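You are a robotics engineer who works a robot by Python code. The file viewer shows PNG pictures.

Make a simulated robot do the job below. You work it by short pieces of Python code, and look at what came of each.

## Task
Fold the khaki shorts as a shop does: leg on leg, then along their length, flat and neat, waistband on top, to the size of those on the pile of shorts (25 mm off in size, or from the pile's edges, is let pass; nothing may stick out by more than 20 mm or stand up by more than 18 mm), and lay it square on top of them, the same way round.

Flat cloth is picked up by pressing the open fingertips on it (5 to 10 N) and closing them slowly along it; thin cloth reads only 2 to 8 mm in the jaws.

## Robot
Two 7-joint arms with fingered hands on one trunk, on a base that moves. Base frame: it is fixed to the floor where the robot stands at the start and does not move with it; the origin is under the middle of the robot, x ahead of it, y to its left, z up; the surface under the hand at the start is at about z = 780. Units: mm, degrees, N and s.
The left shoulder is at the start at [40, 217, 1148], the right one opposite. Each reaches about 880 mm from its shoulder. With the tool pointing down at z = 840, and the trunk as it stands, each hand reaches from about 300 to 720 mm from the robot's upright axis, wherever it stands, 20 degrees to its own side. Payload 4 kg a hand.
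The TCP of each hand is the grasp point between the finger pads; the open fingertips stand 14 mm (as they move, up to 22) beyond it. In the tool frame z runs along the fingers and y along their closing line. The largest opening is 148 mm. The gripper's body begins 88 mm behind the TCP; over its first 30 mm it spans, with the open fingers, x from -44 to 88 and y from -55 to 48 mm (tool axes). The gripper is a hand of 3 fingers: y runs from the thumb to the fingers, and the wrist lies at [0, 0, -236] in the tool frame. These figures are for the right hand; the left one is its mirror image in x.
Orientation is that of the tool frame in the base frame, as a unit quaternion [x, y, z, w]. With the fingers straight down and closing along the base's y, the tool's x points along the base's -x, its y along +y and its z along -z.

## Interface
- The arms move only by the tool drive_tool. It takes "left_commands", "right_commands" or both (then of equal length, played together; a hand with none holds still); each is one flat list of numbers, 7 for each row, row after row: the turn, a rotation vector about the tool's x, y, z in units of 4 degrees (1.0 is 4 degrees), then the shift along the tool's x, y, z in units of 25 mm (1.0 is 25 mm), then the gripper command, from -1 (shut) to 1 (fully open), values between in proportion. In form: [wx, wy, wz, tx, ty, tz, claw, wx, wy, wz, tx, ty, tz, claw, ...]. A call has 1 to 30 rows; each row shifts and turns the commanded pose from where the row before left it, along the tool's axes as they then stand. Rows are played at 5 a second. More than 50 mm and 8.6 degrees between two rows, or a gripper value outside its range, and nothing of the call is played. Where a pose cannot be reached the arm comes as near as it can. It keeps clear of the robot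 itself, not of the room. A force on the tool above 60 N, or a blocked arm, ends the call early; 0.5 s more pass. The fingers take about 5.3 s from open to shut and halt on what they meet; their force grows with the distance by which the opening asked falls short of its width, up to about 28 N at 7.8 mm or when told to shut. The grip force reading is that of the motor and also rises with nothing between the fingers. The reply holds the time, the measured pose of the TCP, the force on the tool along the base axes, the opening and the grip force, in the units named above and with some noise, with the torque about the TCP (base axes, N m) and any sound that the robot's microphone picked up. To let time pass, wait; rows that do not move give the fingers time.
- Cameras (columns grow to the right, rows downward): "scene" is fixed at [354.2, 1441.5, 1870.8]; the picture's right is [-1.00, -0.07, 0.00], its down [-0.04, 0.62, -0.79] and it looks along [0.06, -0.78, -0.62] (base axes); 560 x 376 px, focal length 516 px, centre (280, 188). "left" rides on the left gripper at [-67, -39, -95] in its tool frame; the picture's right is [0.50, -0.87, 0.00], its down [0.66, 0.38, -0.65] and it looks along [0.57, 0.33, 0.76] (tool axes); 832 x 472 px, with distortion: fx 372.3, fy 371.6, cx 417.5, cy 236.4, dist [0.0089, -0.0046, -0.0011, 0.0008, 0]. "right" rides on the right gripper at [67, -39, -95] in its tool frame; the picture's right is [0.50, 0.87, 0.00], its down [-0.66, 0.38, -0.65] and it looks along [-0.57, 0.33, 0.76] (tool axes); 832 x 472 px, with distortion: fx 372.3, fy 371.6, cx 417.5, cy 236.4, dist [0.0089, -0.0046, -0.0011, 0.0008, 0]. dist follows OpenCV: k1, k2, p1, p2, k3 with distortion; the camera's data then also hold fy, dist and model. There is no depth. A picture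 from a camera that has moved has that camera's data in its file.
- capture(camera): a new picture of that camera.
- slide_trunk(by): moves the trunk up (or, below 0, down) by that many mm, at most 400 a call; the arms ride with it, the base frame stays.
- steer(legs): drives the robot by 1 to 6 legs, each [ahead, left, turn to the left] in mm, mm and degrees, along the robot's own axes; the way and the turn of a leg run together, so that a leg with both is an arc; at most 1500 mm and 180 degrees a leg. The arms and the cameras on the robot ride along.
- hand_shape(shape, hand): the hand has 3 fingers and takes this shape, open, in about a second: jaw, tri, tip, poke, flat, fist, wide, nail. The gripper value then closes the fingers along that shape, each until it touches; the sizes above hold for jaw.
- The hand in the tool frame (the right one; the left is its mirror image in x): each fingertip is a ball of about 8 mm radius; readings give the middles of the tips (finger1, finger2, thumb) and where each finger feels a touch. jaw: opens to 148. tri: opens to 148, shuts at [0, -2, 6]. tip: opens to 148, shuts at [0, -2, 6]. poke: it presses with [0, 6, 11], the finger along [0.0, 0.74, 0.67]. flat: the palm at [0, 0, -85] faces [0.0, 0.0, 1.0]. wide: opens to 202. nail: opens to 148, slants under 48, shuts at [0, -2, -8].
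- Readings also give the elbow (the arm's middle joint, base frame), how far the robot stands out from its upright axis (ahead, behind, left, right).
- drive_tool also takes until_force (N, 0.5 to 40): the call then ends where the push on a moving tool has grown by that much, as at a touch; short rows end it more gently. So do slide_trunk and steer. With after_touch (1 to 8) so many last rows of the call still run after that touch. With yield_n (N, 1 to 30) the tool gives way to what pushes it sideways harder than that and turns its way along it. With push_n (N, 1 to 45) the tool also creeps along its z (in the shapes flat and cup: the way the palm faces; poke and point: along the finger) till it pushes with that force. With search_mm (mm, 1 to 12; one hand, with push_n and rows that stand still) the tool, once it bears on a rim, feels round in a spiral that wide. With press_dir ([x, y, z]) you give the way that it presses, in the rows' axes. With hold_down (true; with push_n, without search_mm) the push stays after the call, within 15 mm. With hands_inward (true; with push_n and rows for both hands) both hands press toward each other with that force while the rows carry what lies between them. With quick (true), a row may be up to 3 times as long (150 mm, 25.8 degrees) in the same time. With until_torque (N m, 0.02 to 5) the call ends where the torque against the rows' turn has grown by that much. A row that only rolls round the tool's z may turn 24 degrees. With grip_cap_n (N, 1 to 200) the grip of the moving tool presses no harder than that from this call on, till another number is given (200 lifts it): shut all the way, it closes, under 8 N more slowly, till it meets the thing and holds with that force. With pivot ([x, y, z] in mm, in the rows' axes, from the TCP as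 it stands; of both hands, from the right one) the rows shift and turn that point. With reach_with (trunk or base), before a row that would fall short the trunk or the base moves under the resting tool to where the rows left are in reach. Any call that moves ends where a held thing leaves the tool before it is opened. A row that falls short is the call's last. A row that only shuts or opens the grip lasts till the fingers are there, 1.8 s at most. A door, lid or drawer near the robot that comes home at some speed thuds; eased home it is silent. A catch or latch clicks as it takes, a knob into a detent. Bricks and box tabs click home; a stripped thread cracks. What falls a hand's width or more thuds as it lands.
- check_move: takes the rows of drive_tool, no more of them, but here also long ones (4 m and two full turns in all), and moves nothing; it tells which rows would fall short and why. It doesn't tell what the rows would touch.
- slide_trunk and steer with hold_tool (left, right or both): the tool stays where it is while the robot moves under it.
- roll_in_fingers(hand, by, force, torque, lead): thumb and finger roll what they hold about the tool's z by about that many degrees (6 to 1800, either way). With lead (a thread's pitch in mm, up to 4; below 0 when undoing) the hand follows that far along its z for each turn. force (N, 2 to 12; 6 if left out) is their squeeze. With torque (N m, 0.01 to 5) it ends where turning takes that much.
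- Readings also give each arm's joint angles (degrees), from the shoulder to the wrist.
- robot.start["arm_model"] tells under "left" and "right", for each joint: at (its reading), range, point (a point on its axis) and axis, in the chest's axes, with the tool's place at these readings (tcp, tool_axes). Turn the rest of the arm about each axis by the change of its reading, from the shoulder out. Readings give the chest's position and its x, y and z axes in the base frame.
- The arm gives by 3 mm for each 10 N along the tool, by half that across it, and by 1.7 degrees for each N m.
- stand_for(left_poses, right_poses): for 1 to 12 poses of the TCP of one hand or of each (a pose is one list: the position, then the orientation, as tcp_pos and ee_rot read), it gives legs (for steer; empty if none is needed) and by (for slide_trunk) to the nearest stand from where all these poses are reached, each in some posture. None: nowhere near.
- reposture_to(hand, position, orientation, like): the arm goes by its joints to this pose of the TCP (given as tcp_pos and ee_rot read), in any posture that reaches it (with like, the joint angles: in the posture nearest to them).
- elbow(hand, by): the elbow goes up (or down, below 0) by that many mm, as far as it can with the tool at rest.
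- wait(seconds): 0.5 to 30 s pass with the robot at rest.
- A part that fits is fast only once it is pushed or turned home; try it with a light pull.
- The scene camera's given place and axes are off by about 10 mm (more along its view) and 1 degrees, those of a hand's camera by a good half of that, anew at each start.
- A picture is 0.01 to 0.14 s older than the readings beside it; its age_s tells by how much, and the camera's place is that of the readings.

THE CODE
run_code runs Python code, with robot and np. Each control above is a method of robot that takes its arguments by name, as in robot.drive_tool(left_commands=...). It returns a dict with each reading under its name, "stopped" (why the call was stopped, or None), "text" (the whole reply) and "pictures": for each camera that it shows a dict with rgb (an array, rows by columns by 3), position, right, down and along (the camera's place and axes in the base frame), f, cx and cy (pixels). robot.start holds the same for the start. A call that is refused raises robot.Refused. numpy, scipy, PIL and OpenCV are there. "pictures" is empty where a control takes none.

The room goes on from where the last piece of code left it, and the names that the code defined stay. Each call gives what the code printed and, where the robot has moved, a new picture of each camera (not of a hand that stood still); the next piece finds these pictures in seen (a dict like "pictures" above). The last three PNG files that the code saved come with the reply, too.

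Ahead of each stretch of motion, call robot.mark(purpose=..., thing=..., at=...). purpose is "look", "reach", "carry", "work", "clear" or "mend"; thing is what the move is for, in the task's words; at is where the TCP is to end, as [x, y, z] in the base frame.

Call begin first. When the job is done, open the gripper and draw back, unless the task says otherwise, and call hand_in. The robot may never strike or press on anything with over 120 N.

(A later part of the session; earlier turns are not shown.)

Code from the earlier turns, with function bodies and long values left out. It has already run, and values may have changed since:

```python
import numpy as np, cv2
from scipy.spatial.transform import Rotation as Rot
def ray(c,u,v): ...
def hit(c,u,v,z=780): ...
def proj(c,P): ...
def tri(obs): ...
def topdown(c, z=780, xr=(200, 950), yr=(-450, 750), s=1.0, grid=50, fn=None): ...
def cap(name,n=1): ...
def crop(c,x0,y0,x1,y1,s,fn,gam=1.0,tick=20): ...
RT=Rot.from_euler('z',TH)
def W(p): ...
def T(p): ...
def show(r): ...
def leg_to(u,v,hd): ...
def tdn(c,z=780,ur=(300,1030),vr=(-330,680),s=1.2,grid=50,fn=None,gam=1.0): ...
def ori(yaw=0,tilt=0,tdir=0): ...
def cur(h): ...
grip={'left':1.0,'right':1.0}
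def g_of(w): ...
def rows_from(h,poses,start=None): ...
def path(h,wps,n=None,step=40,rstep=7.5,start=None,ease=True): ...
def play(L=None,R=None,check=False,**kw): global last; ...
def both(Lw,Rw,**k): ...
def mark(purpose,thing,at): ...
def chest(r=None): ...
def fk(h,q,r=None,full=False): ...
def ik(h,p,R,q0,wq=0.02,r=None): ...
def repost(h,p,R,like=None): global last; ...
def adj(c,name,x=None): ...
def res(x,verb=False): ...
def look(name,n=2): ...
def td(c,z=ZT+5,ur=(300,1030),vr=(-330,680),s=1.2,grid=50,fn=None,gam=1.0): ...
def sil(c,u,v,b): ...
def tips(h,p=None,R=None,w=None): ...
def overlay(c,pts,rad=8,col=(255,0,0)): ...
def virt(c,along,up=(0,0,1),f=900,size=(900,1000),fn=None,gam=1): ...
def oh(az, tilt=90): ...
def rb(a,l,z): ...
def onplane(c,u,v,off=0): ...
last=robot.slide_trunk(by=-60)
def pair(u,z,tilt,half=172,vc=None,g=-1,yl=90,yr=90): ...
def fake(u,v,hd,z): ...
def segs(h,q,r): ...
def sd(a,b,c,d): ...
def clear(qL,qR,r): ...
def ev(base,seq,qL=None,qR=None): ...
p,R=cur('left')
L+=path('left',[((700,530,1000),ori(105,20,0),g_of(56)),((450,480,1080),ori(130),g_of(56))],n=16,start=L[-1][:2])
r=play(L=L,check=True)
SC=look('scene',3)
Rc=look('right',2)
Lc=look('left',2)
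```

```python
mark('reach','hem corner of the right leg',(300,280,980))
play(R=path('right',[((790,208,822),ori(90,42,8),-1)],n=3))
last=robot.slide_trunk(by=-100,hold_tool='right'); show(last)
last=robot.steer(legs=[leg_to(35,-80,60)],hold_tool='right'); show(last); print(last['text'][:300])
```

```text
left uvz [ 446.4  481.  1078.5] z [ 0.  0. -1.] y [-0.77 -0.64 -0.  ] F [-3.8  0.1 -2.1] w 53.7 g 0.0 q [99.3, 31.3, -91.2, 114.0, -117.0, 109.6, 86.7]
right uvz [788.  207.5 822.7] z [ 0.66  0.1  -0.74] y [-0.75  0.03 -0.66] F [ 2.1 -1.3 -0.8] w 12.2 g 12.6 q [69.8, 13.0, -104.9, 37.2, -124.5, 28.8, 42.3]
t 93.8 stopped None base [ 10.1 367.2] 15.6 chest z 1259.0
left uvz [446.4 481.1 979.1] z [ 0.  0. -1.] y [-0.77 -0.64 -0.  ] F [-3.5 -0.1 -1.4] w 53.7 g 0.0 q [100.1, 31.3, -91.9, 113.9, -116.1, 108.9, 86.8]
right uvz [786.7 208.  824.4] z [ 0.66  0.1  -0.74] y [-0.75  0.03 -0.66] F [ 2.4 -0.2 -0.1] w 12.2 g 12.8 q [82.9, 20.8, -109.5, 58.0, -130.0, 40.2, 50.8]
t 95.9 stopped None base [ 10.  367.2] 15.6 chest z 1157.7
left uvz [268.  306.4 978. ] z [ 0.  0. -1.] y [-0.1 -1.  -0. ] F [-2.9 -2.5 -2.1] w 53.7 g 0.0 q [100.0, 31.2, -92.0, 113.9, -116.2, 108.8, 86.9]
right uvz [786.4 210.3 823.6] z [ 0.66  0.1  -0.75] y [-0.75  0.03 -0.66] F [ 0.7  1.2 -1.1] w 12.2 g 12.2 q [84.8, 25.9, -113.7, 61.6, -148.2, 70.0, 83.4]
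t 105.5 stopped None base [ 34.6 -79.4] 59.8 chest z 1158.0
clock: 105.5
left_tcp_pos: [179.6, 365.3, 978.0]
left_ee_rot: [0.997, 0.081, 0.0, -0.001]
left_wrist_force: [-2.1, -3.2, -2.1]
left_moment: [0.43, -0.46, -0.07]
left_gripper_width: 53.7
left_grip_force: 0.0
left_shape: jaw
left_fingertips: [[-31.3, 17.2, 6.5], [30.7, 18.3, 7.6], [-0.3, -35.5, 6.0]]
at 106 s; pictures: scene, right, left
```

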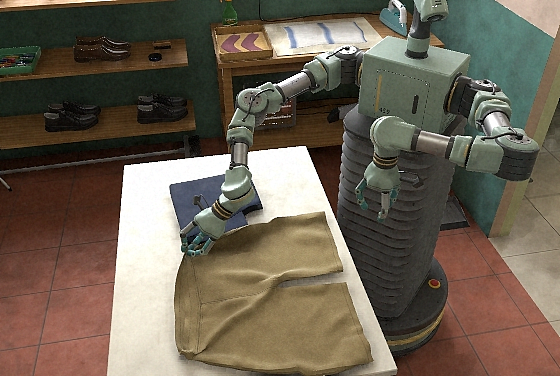

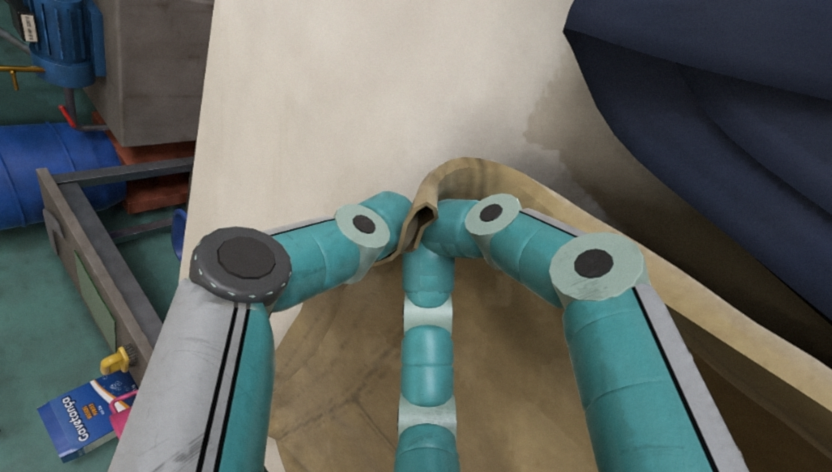

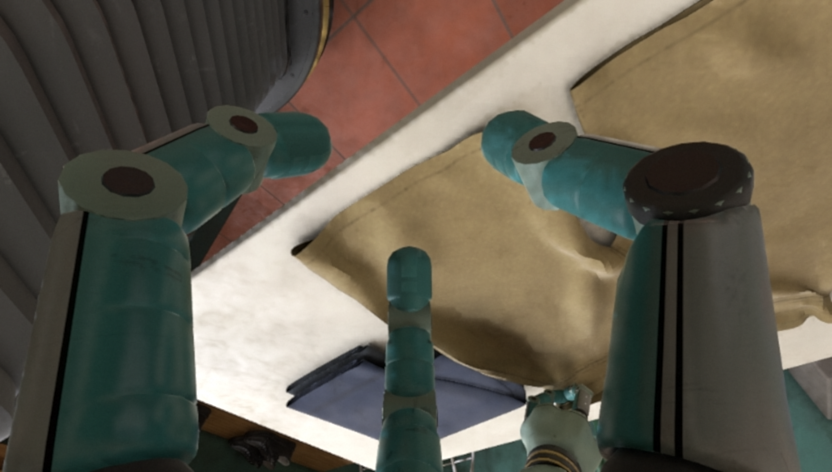

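```python
Lc=look('left',2); SC=look('scene',3)
print(tri([(Lc,294,253),(SC,326.5,212)]), hit(Lc,297,256,788), hit(Lc,292,251,781))
td(SC,fn='b.png',vr=(0,700),ur=(280,900),s=1.7)
mark('reach','hem corner of the right leg',(368,89,830))
L=path('left',[((360,110,880),ori(180),g_of(52)),((368,89,825),ori(180),g_of(52))],n=10)
Rr=path('right',[((790,212,824),ori(85,35,45),-1)],n=10)
r=play(L=L,R=Rr,check=True)
if 'every row' in r['text']: play(L=L,R=Rr)
Lc=look('left',2); o=overlay(Lc,tips('left',(368,89,795),ori(180),52)); crop(o,260,60,560,300,4,'a.png',0.8)
```

```text
(array([349.33799675, 103.66582645, 805.50272554]), [1.2120534888844328, 1.212053488884142]) [364.05769709  84.84076883 788.        ] [359.38587025  79.75814359 781.        ]
every row is in reach
left fingertips at the last pose, as now bent (base frame): [[307.0, 156.0, 819.0], [367.0, 173.0, 818.0], [323.0, 217.0, 819.0]]
right fingertips at the last pose, as now bent (base frame): [[707.0, 407.0, 818.0], [704.0, 416.0, 822.0], [720.0, 414.0, 824.0]]
left uvz [368.1  89.5 825. ] z [-0.  0. -1.] y [ 0. -1. -0.] F [-3.  -2.2 -1.6] w 50.2 g 0.1 q [80.5, -4.3, -98.1, 100.7, -133.0, 102.4, 119.6]
right uvz [790.6 211.5 823.9] z [ 0.41  0.4  -0.82] y [-0.91  0.17 -0.37] F [0.6 0.7 0. ] w 12.2 g 12.3 q [79.2, 36.9, -96.8, 61.6, -126.1, 50.9, 73.4]
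t 108.7 stopped None base [ 34.7 -79.3] 59.8 chest z 1158.0
at 109 s; pictures: scene, right, left, b.png, a.png
```

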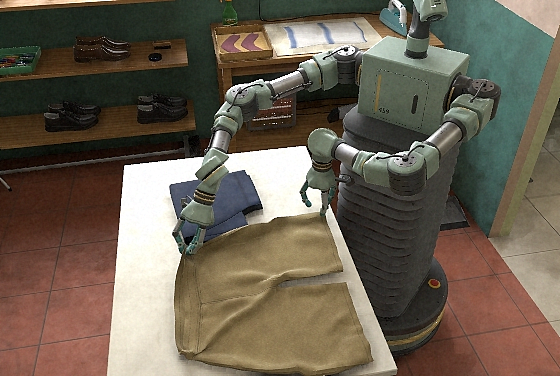

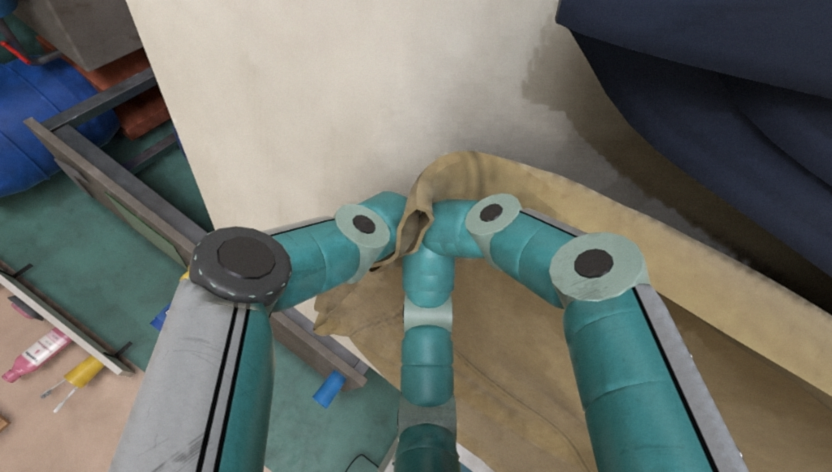

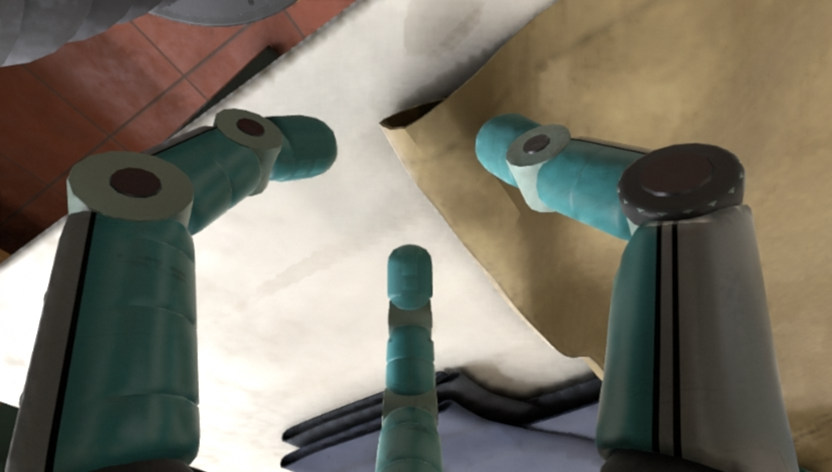

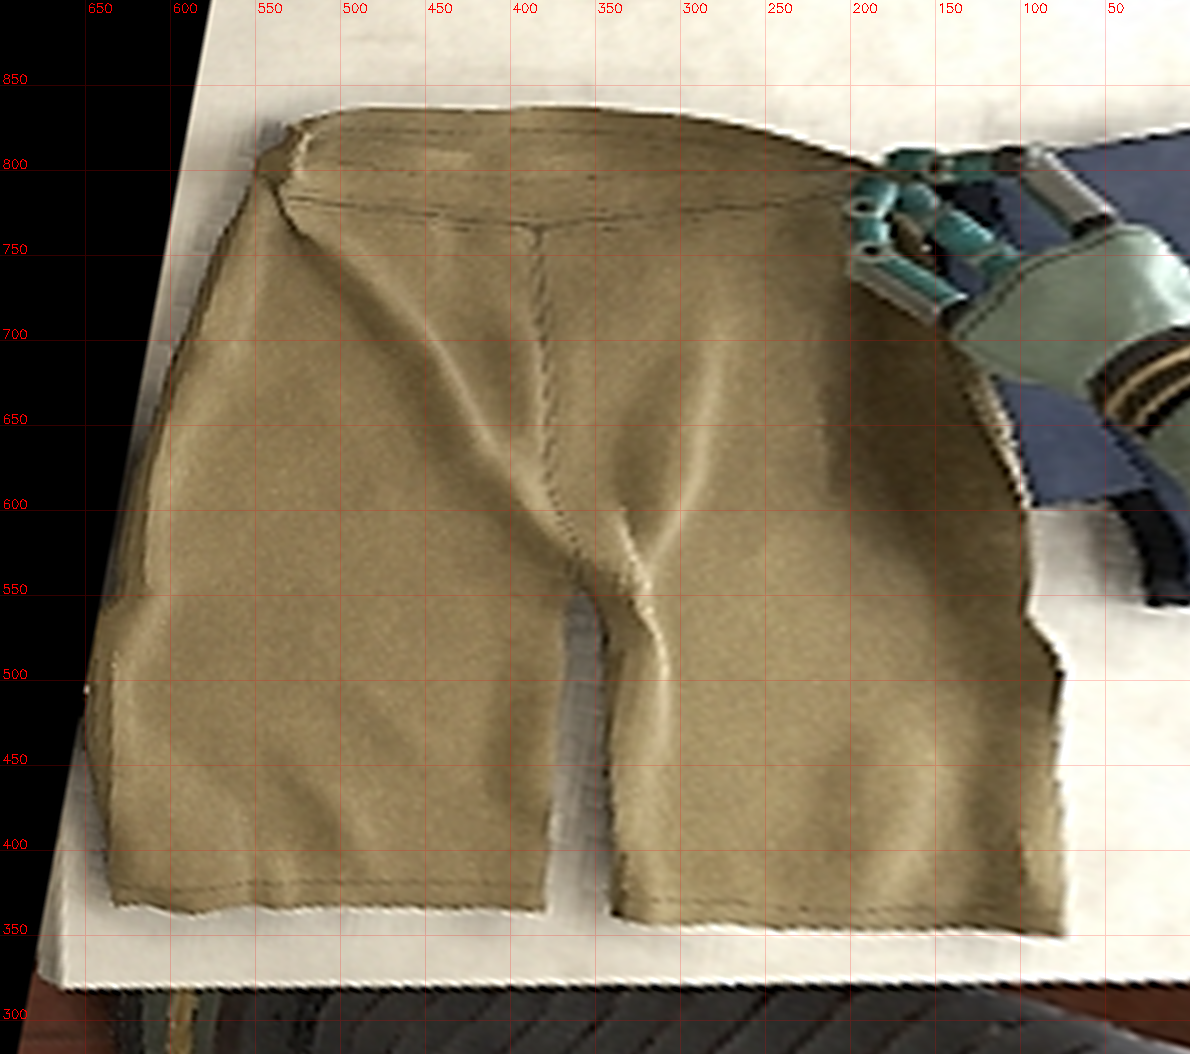

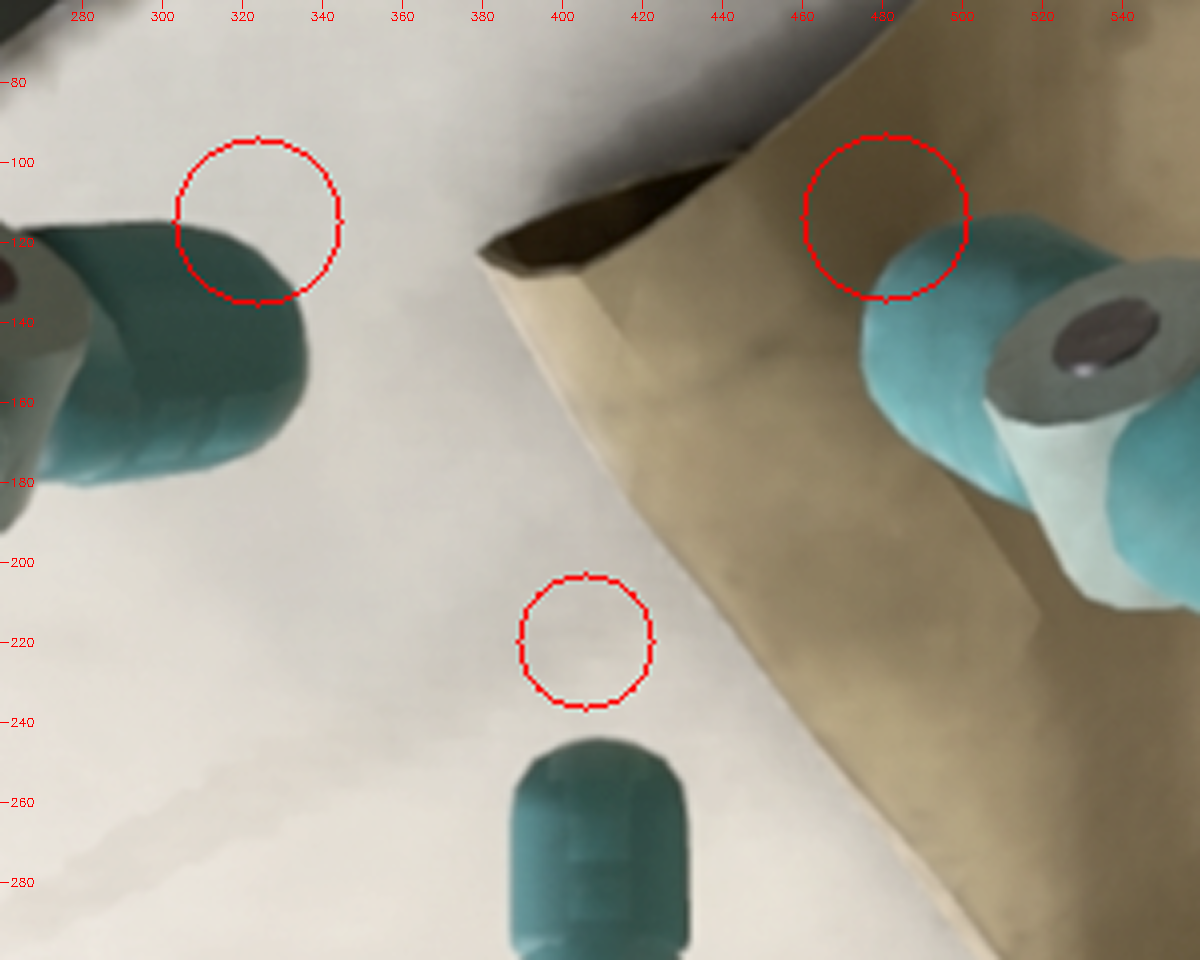

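```python
P,e=tri([(Lc,380,123),(SC,326.5,212)]); print(P,e)
tg=np.array([P[0]+22,P[1]+4,800])
mark('reach','hem corner of the right leg',tg)
play(L=path('left',[(tg,ori(180),g_of(52))],n=3))
p,R=cur('left')
play(L=[(p,R,g_of(52))]*4,push_n=5)
Lc=look('left',2); crop(Lc,260,60,560,300,4,'a.png',0.8)
```

```text
[347.50083253  92.27384063 795.95519615] [2.3741991895194663, 2.374199189519596]
left uvz [369.7  96.3 799.7] z [-0.   -0.01 -1.  ] y [-0.   -1.    0.01] F [-3.6 -3.6 -1.1] w 50.2 g 0.1 q [77.9, -3.5, -99.7, 98.9, -134.3, 99.8, 118.3]
right uvz [790.4 211.6 824.1] z [ 0.41  0.4  -0.82] y [-0.91  0.17 -0.37] F [0.7 0.8 0.1] w 12.2 g 12.5 q [79.2, 36.9, -96.8, 61.6, -126.1, 50.9, 73.4]
t 109.9 stopped None base [ 34.7 -79.3] 59.8 chest z 1158.0
left uvz [370.3  96.4 795.2] z [ 0.    0.01 -1.  ] y [-0.   -1.   -0.01] F [-4.4 -1.9  7. ] w 53.2 g 0.0 q [77.6, -3.9, -100.3, 98.3, -134.9, 99.7, 118.5]
right uvz [790.2 211.5 824.3] z [ 0.41  0.4  -0.82] y [-0.91  0.17 -0.37] F [ 0.8  0.9 -0.7] w 12.2 g 12.4 q [79.2, 36.9, -96.7, 61.4, -126.0, 50.9, 73.2]
t 111.3 stopped None base [ 34.7 -79.3] 59.8 chest z 1158.0
at 111 s; pictures: scene, left, a.png
```

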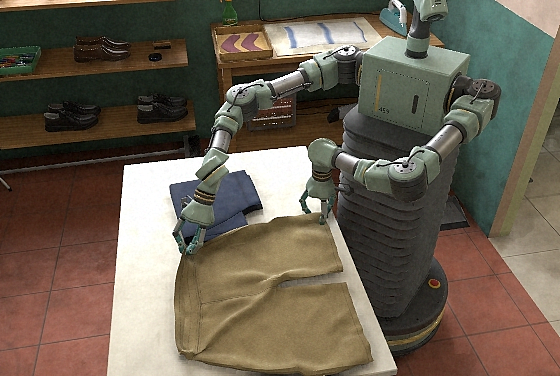

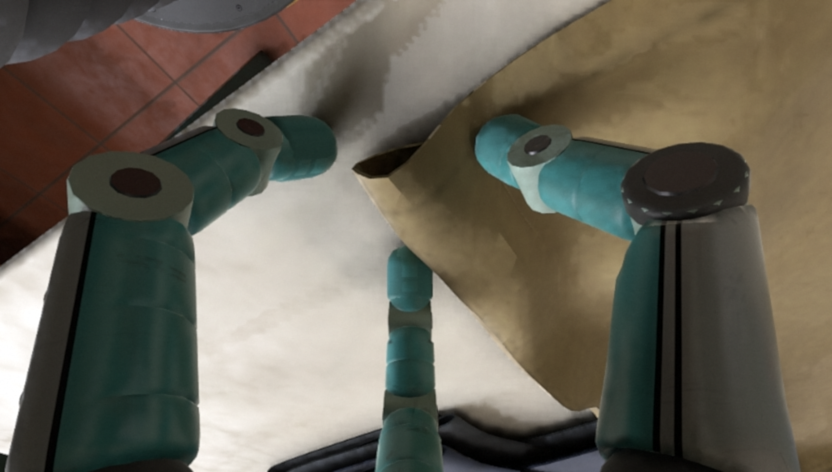

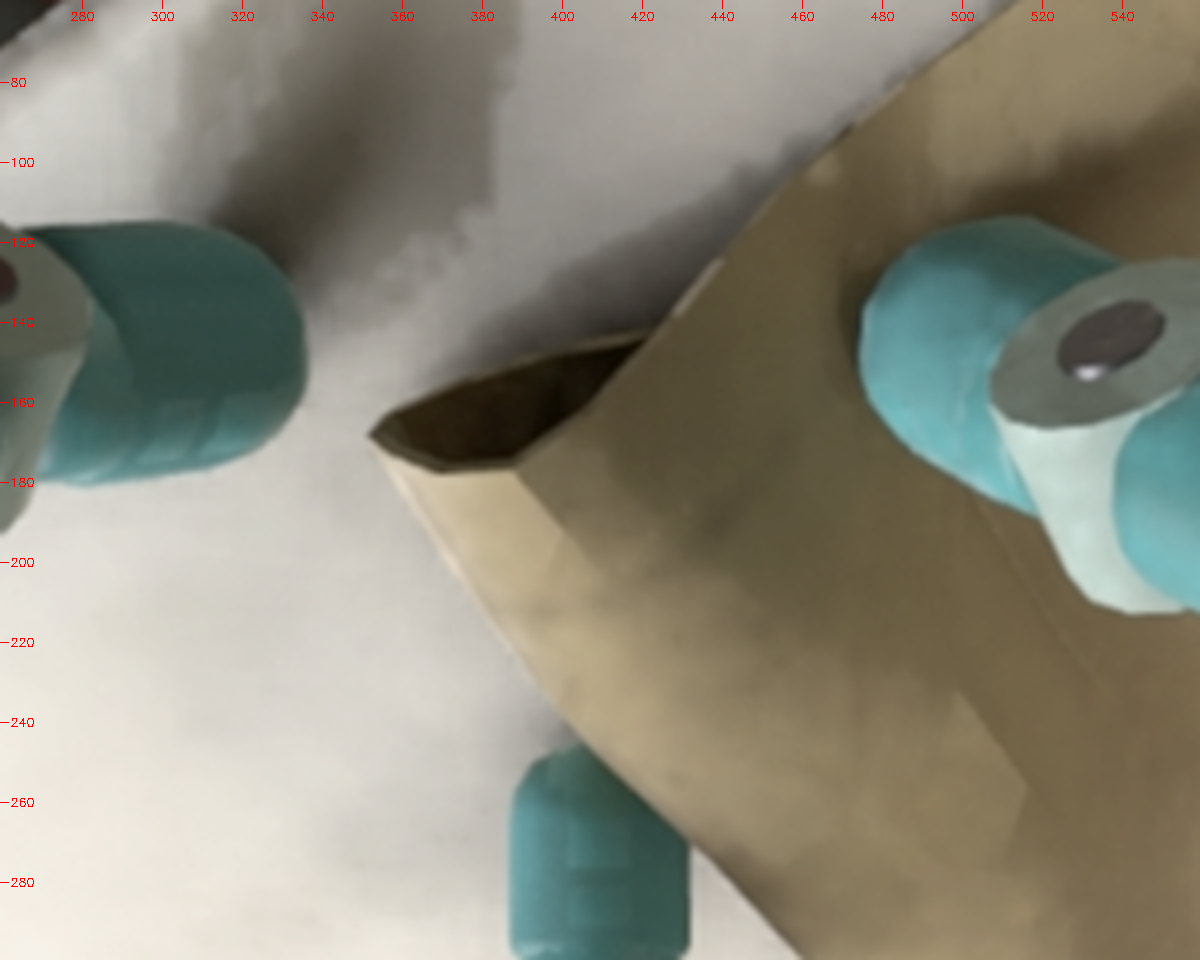

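```python
p,R=cur('left')
gs=list(np.linspace(g_of(52),-1,11)[1:])+[-1]*3
play(L=[(p,R,x) for x in gs],push_n=4)
print(last['left_fingertips'])
Lc=look('left',2); crop(Lc,260,60,560,330,4,'a.png',0.8)
```

```text
left uvz [370.2  96.4 793. ] z [ 0. -0. -1.] y [-0. -1.  0.] F [-2.1 -1.9  3.9] w 18.6 g 28.5 q [77.2, -3.5, -100.2, 98.4, -134.9, 99.3, 118.4]
right uvz [790.5 211.4 824.1] z [ 0.41  0.4  -0.82] y [-0.91  0.17 -0.37] F [0.5 1.1 0.4] w 12.2 g 12.9 q [79.2, 36.9, -96.8, 61.5, -126.0, 50.9, 73.3]
t 117.0 stopped None base [ 34.7 -79.3] 59.8 chest z 1158.0
[[-7.9, 4.3, 1.8], [8.3, 6.5, 1.3], [-0.4, -10.5, 2.0]]
at 117 s; pictures: scene, left, a.png
```

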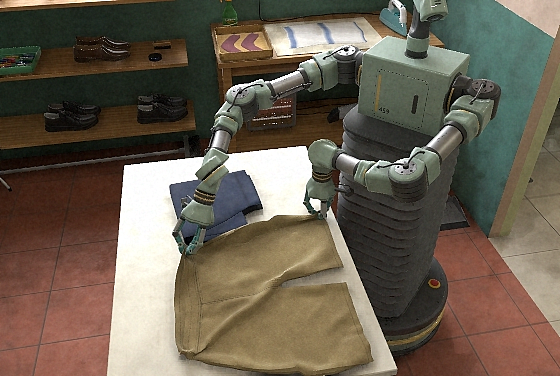

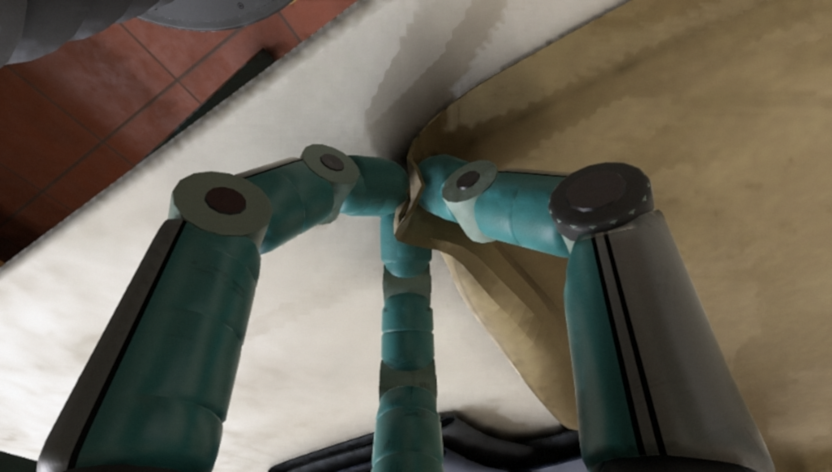

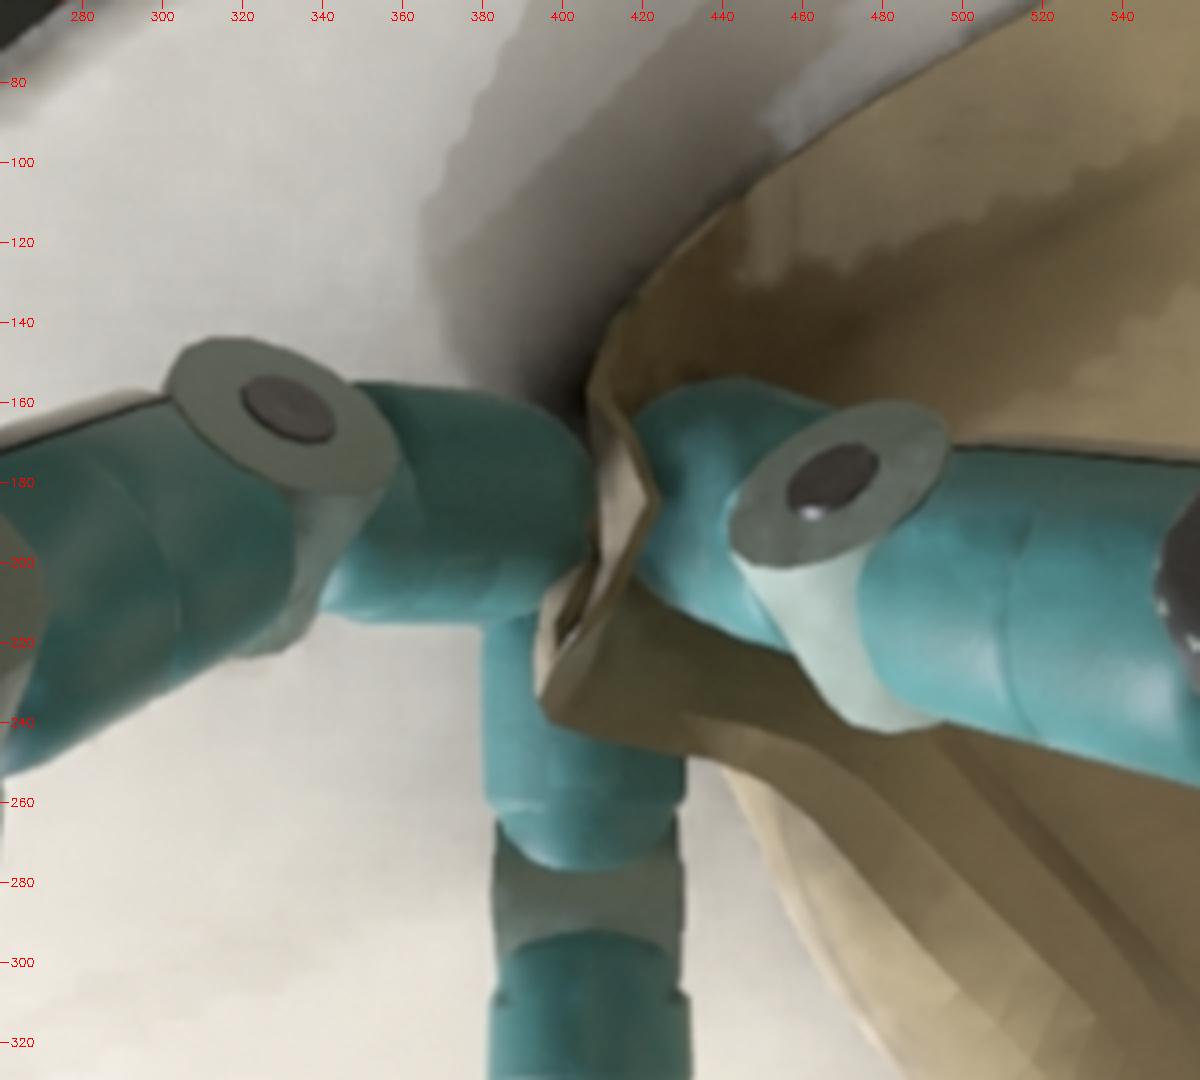

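```python
def arcpt(u,vc,r,a,z0=786): 
    a=np.radians(a); return np.array([u,vc-r*np.cos(a),z0+r*np.sin(a)])
mark('work','right half of the khaki shorts',(368,243,1018))
Lw=[(arcpt(368,362,262,a),ori(180),-1) for a in (10,22,35,48,63)]
Rw=[(arcpt(u,370,168,a),ori(y,35,45),-1) for u,a,y in ((795,20,75),(800,32,52),(804,45,25))]
L=path('left',Lw,n=13); Rr=path('right',Rw,n=13)
print([round(np.linalg.norm(a[0]-b[0])) for a,b in zip(L,Rr)])
r=play(L=L,R=Rr,check=True)
if 'every row' in r['text']: play(L=L,R=Rr)
```

```text
[438, 440, 440, 441, 442, 442, 444, 444, 445, 447, 448, 450, 451]
every row is in reach
left fingertips at the last pose, as now bent (base frame): [[286.0, 324.0, 1015.0], [302.0, 326.0, 1014.0], [289.0, 341.0, 1014.0]]
right fingertips at the last pose, as now bent (base frame): [[706.0, 455.0, 899.0], [713.0, 461.0, 906.0], [720.0, 448.0, 899.0]]
left uvz [ 368.5  243.1 1016.3] z [-0.01 -0.   -1.  ] y [ 0. -1.  0.] F [-2.  -2.8 -3. ] w 18.4 g 27.8 q [102.7, 12.5, -89.5, 95.2, -114.1, 112.5, 91.4]
right uvz [803.8 251.5 904.7] z [ 0.4   0.41 -0.82] y [-0.47  0.86  0.2 ] F [-3.   0.4 -1.1] w 11.9 g 12.7 q [82.7, 31.2, -85.1, 52.5, -127.7, 63.9, 118.7]
t 120.2 stopped None base [ 34.7 -79.3] 59.8 chest z 1158.0
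at 120 s; pictures: scene, right, left
```

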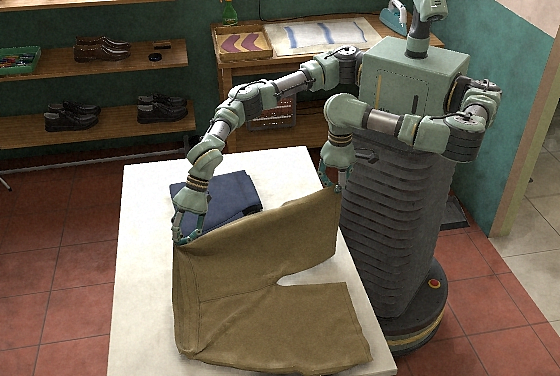

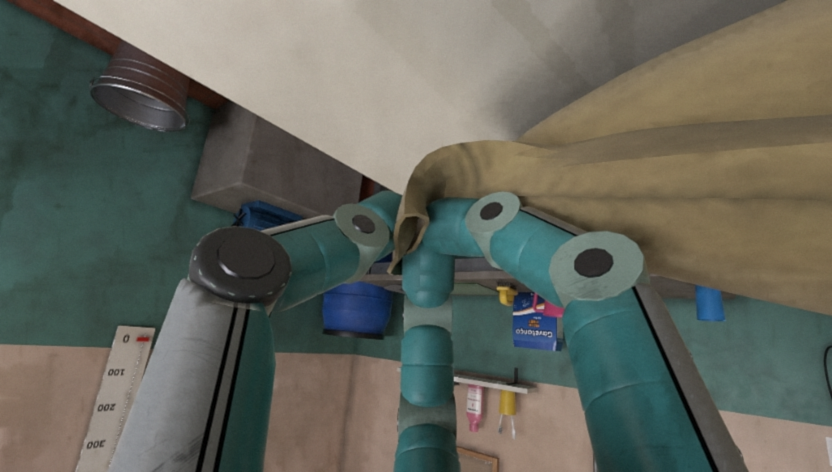

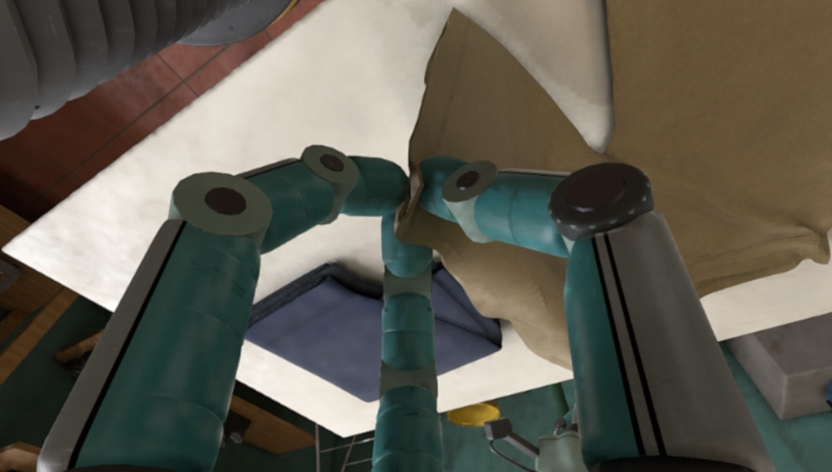

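```python
mark('work','right half of the khaki shorts',(368,368,1016))
last=robot.steer(legs=[leg_to(37,45,60)]); show(last)
last=robot.steer(legs=[leg_to(40,185,60)],hold_tool='both'); show(last)
```

```text
left uvz [ 369.2  369.7 1016.6] z [-0. -0. -1.] y [ 0.01 -1.    0.  ] F [-2.  -2.9 -3.2] w 18.1 g 28.1 q [102.7, 12.5, -89.5, 95.3, -114.1, 112.5, 91.4]
right uvz [804.8 379.6 904.8] z [ 0.4   0.41 -0.82] y [-0.47  0.86  0.2 ] F [-2.6  0.3 -0.7] w 11.9 g 12.7 q [82.7, 31.2, -85.1, 52.5, -127.7, 63.8, 118.7]
t 122.6 stopped None base [39.5 46.5] 60.2 chest z 1158.0
left uvz [ 369.8  370.7 1016.6] z [-0. -0. -1.] y [ 0. -1.  0.] F [-1.5 -3.2 -2.7] w 18.1 g 28.1 q [101.6, -1.6, -84.4, 101.2, -114.8, 113.5, 111.6]
right uvz [804.4 379.7 904.4] z [ 0.4   0.41 -0.82] y [-0.47  0.86  0.2 ] F [-3.   0.6 -0.7] w 8.1 g 13.2 q [80.1, 54.2, -84.4, 80.2, -130.7, 65.0, 123.9]
t 126.5 stopped None base [ 38.2 182.6] 60.0 chest z 1158.0
at 127 s; pictures: scene, right, left
```

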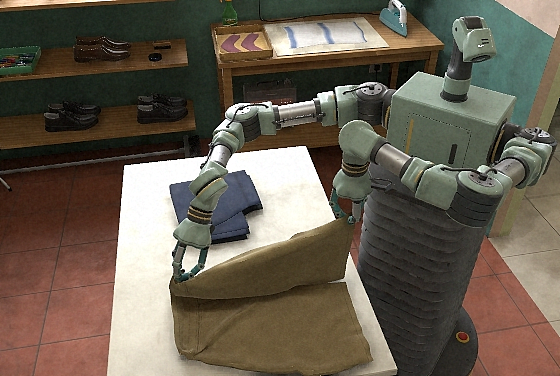

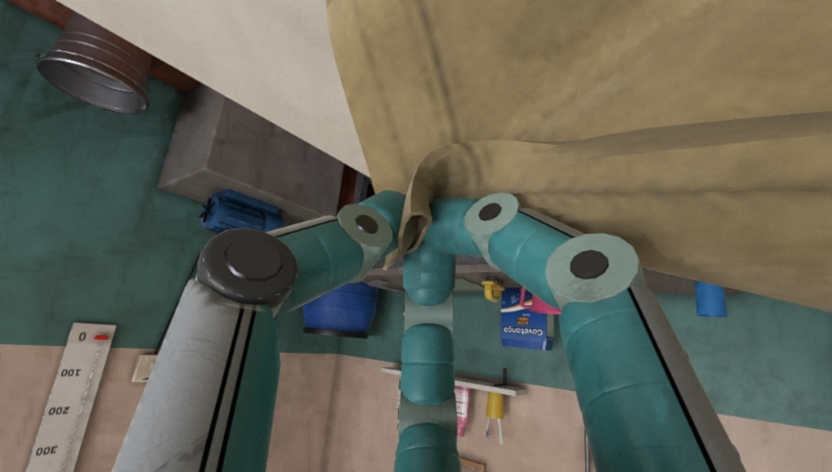

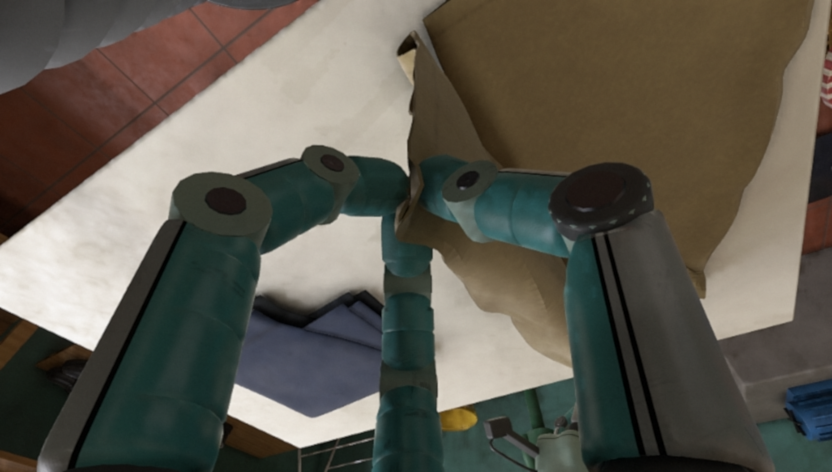

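```python
qR=np.array(last['right_joint angles'])
for y,t,d in ((-25,35,45),(-35,35,30),(-40,30,20),(-40,40,20),(-30,25,40),(-45,45,0)):
    q,e,a=ik('right',np.array([798,537,808.]),ori(y,t,d),qR); print(y,t,d,q.round(),round(e,1),round(a,1))
Lc=look('left',1); print(hit(Lc,413,32,786),hit(Lc,423,20,784), hit(Lc,704,296,790))
SC=look('scene',2); td(SC,fn='a.png',vr=(100,700),ur=(280,900),s=1.6)
```

```text
-25 35 45 [  72.   21.  -75.   36. -133.   55.  164.] 0.0 0.0
-35 35 30 [  68.   14.  -54.   32. -162.   66.  170.] 1.2 0.5
-40 30 20 [  75.    6.  -70.   11. -146.   62.  170.] 4.3 0.8
-40 40 20 [  75.    3.  -52.    4. -162.   52.  170.] 10.4 4.1
-30 25 40 [  76.   10.  -75.   11. -126.   62.  151.] 8.9 1.8
-45 45 0 [  76.    1.  -65.    4. -162.   61.  170.] 16.5 12.4
[371.27886565 371.84931547 786.        ] [368.37649566 382.57330123 784.        ] [846.02775134 548.86035504 790.        ]
at 127 s; pictures: a.png
```

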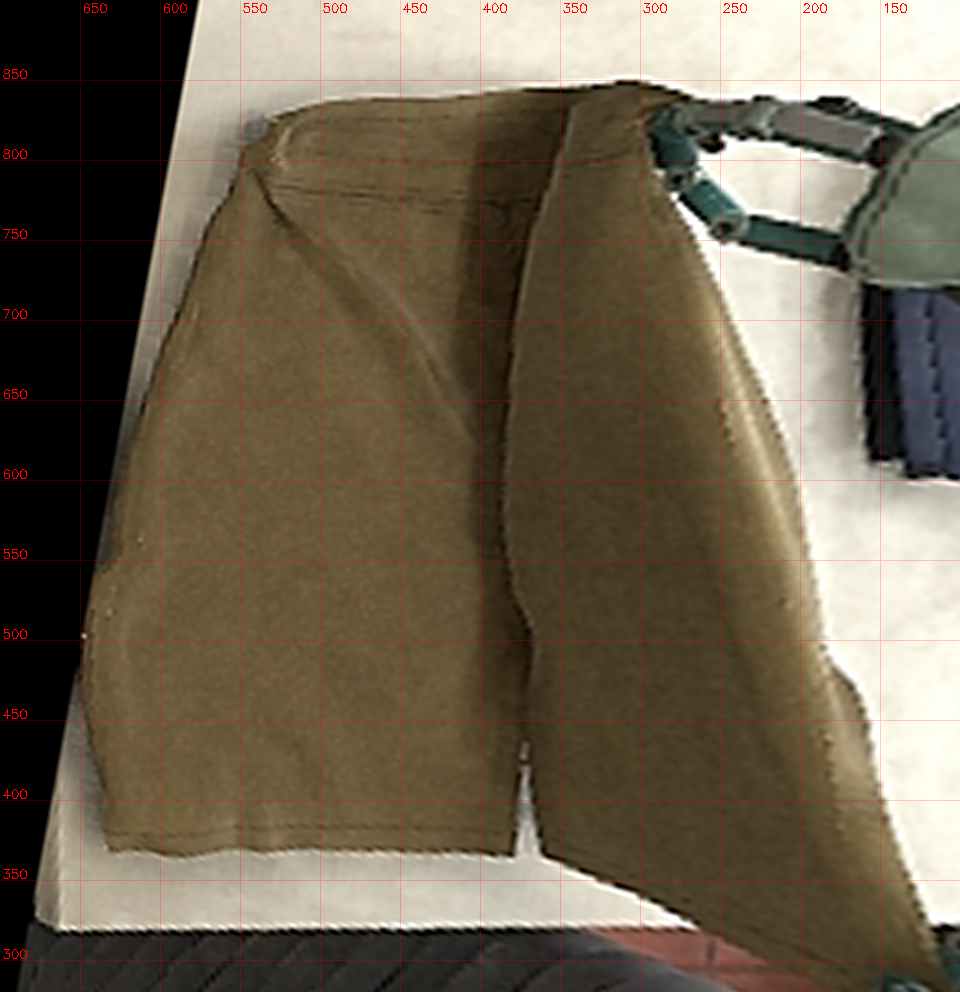

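```python
SC=look('scene',5); crop(SC,160,195,385,376,5.5,'a.png',0.6,20)
Lc=look('left',2); crop(Lc,380,0,720,400,3,'b.png',0.6,20)
Rc=look('right',2); crop(Rc,300,0,832,330,2.5,'c.png',0.8,20)
```

```text
at 127 s; pictures: a.png, b.png, c.png
```

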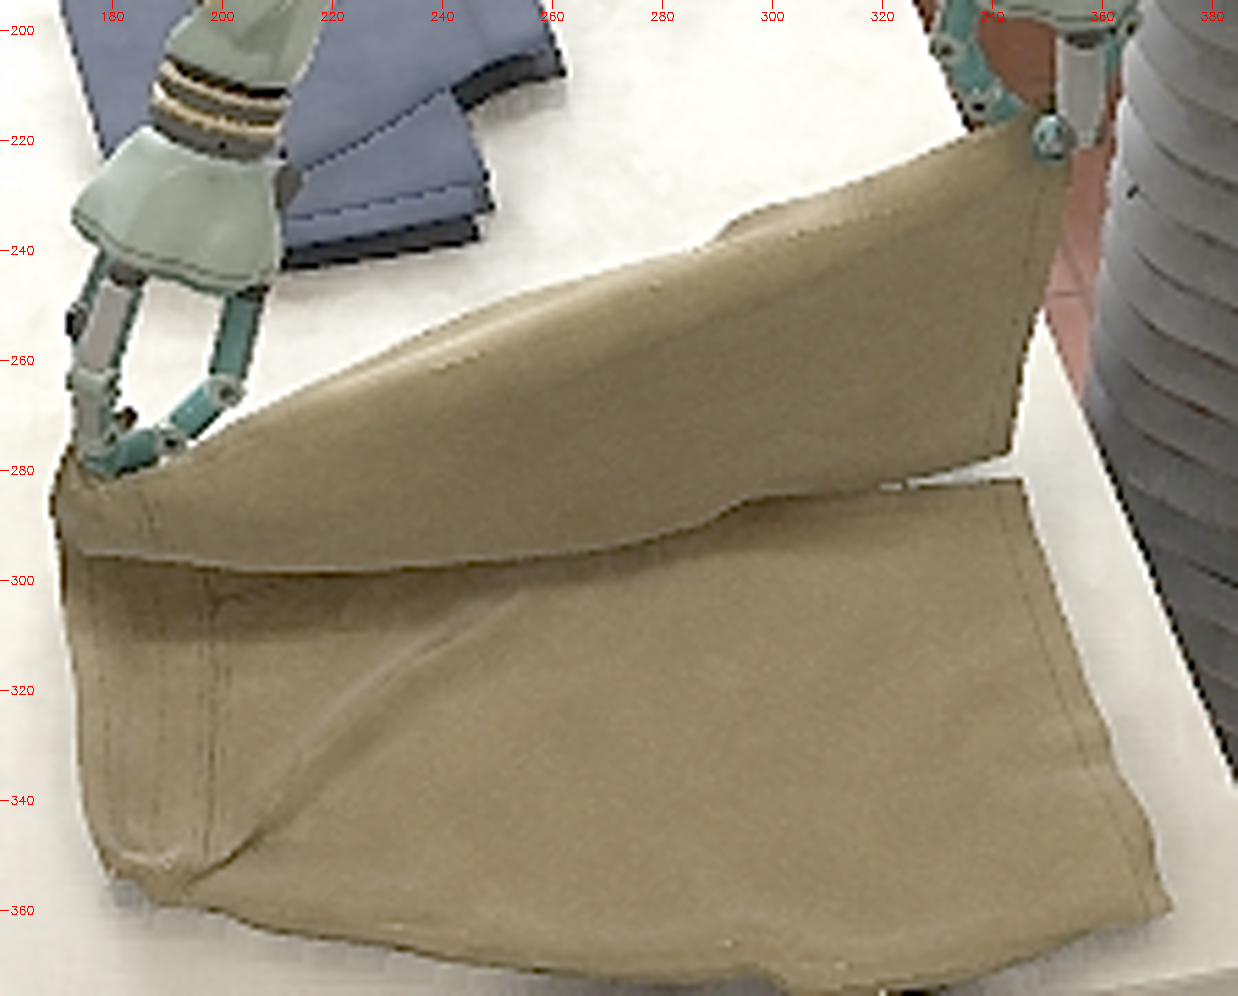

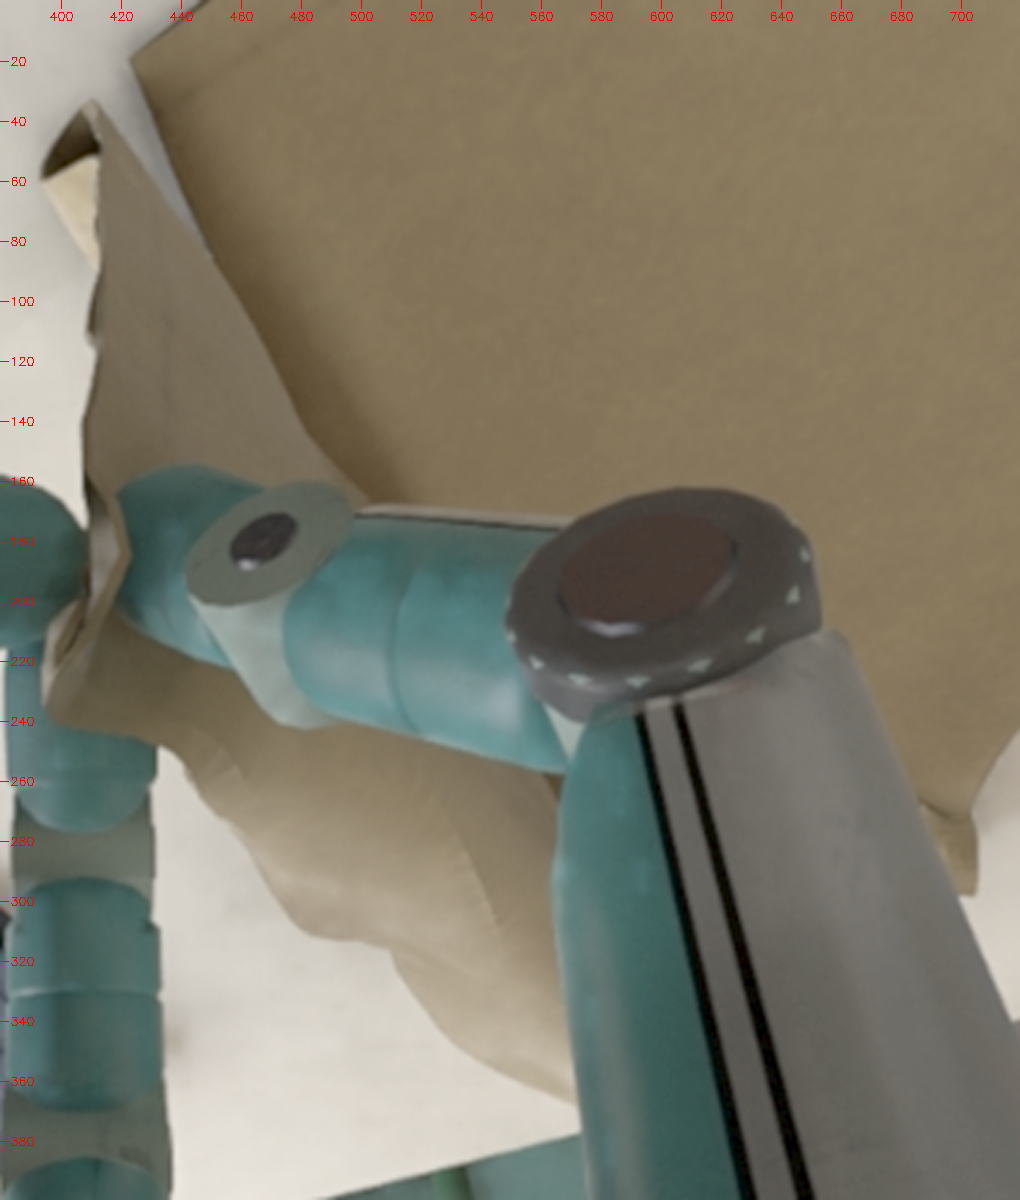

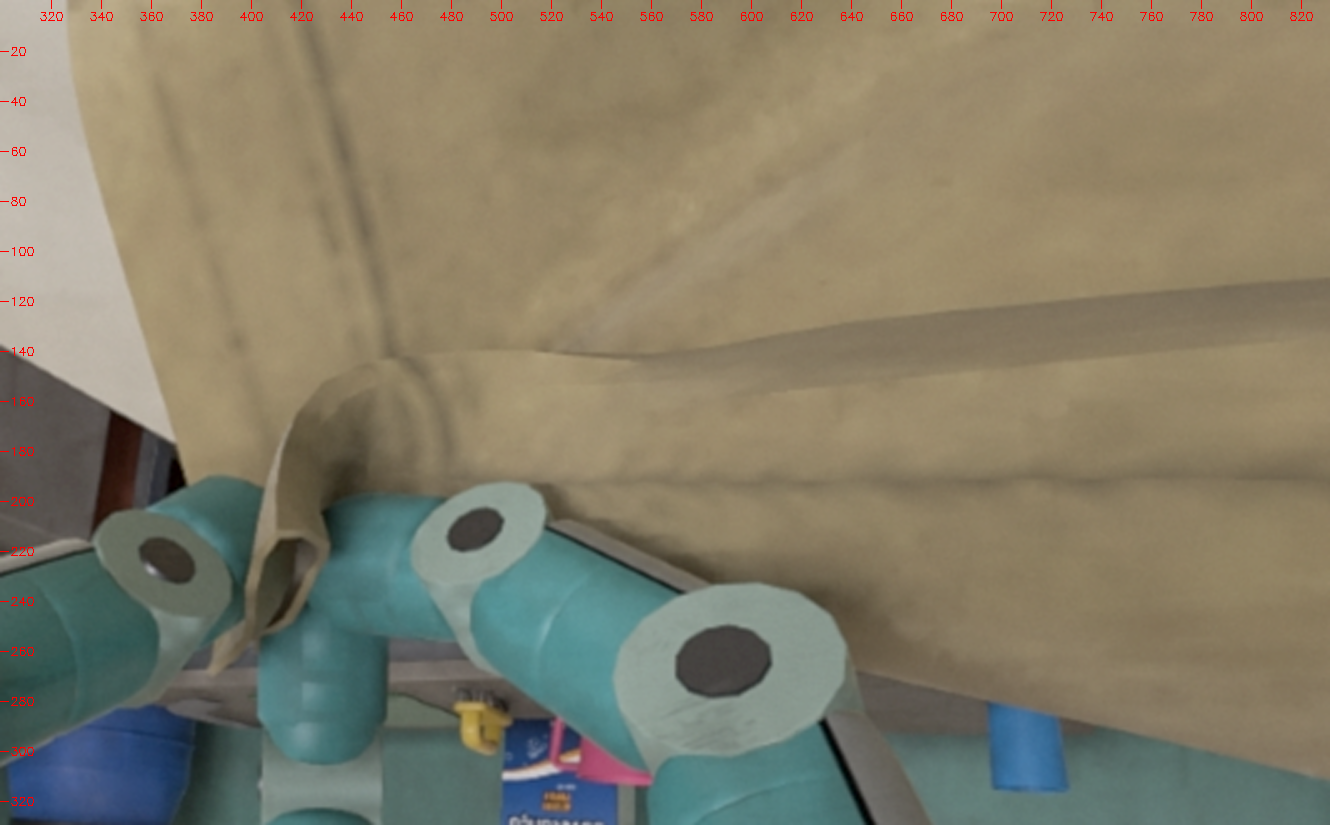

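```python
mark('work','right half of the khaki shorts',(381,614,806))
Lw=[((372,420,1005),ori(180),-1),((375,485,968),ori(180),-1),((378,545,918),ori(180),-1),((380,592,858),ori(180),-1),((381,614,806),ori(180),-1)]
Rw=[((800,408,938),ori(15,35,45),-1),((798,455,925),ori(3,35,45),-1),((797,497,892),ori(-8,35,44),-1),((797,524,852),ori(-18,35,43),-1),((797,535,812),ori(-24,35,42),-1)]
def sub(h,w,k):
    out=[]; st=None
    for x in w:
        s=path(h,[x],n=k,start=st,ease=False); out+=s; st=s[-1][:2]
    return out
L=sub('left',Lw,3); Rr=sub('right',Rw,3)
print([round(np.linalg.norm(a[0]-b[0])) for a,b in zip(L,Rr)])
r=play(L=L,R=Rr,check=True)
if 'every row' in r['text']: play(L=L,R=Rr)
SC=look('scene',3); td(SC,fn='a.png',vr=(100,700),ur=(280,900),s=1.6)
```

```text
[443, 438, 433, 431, 428, 426, 425, 424, 423, 422, 422, 423, 423, 423, 423]
every row is in reach
left fingertips at the last pose, as now bent (base frame): [[203.0, 686.0, 804.0], [219.0, 689.0, 803.0], [206.0, 702.0, 804.0]]
right fingertips at the last pose, as now bent (base frame): [[628.0, 732.0, 809.0], [637.0, 730.0, 813.0], [633.0, 719.0, 802.0]]
left uvz [381.  614.2 806.4] z [ 0.  0. -1.] y [ 0. -1. -0.] F [-2.5 -2.5 -0.8] w 18.1 g 28.0 q [82.7, 17.0, -99.4, 80.5, -123.1, 92.3, 82.4]
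right uvz [798.4 537.5 811. ] z [ 0.43  0.38 -0.82] y [0.28 0.81 0.52] F [-2.7 -0.6  0.1] w 7.8 g 12.2 q [71.0, 22.0, -72.5, 39.5, -138.8, 58.2, 165.2]
t 131.2 stopped None base [ 38.2 182.6] 60.0 chest z 1158.0
at 132 s; pictures: scene, right, left, a.png
```

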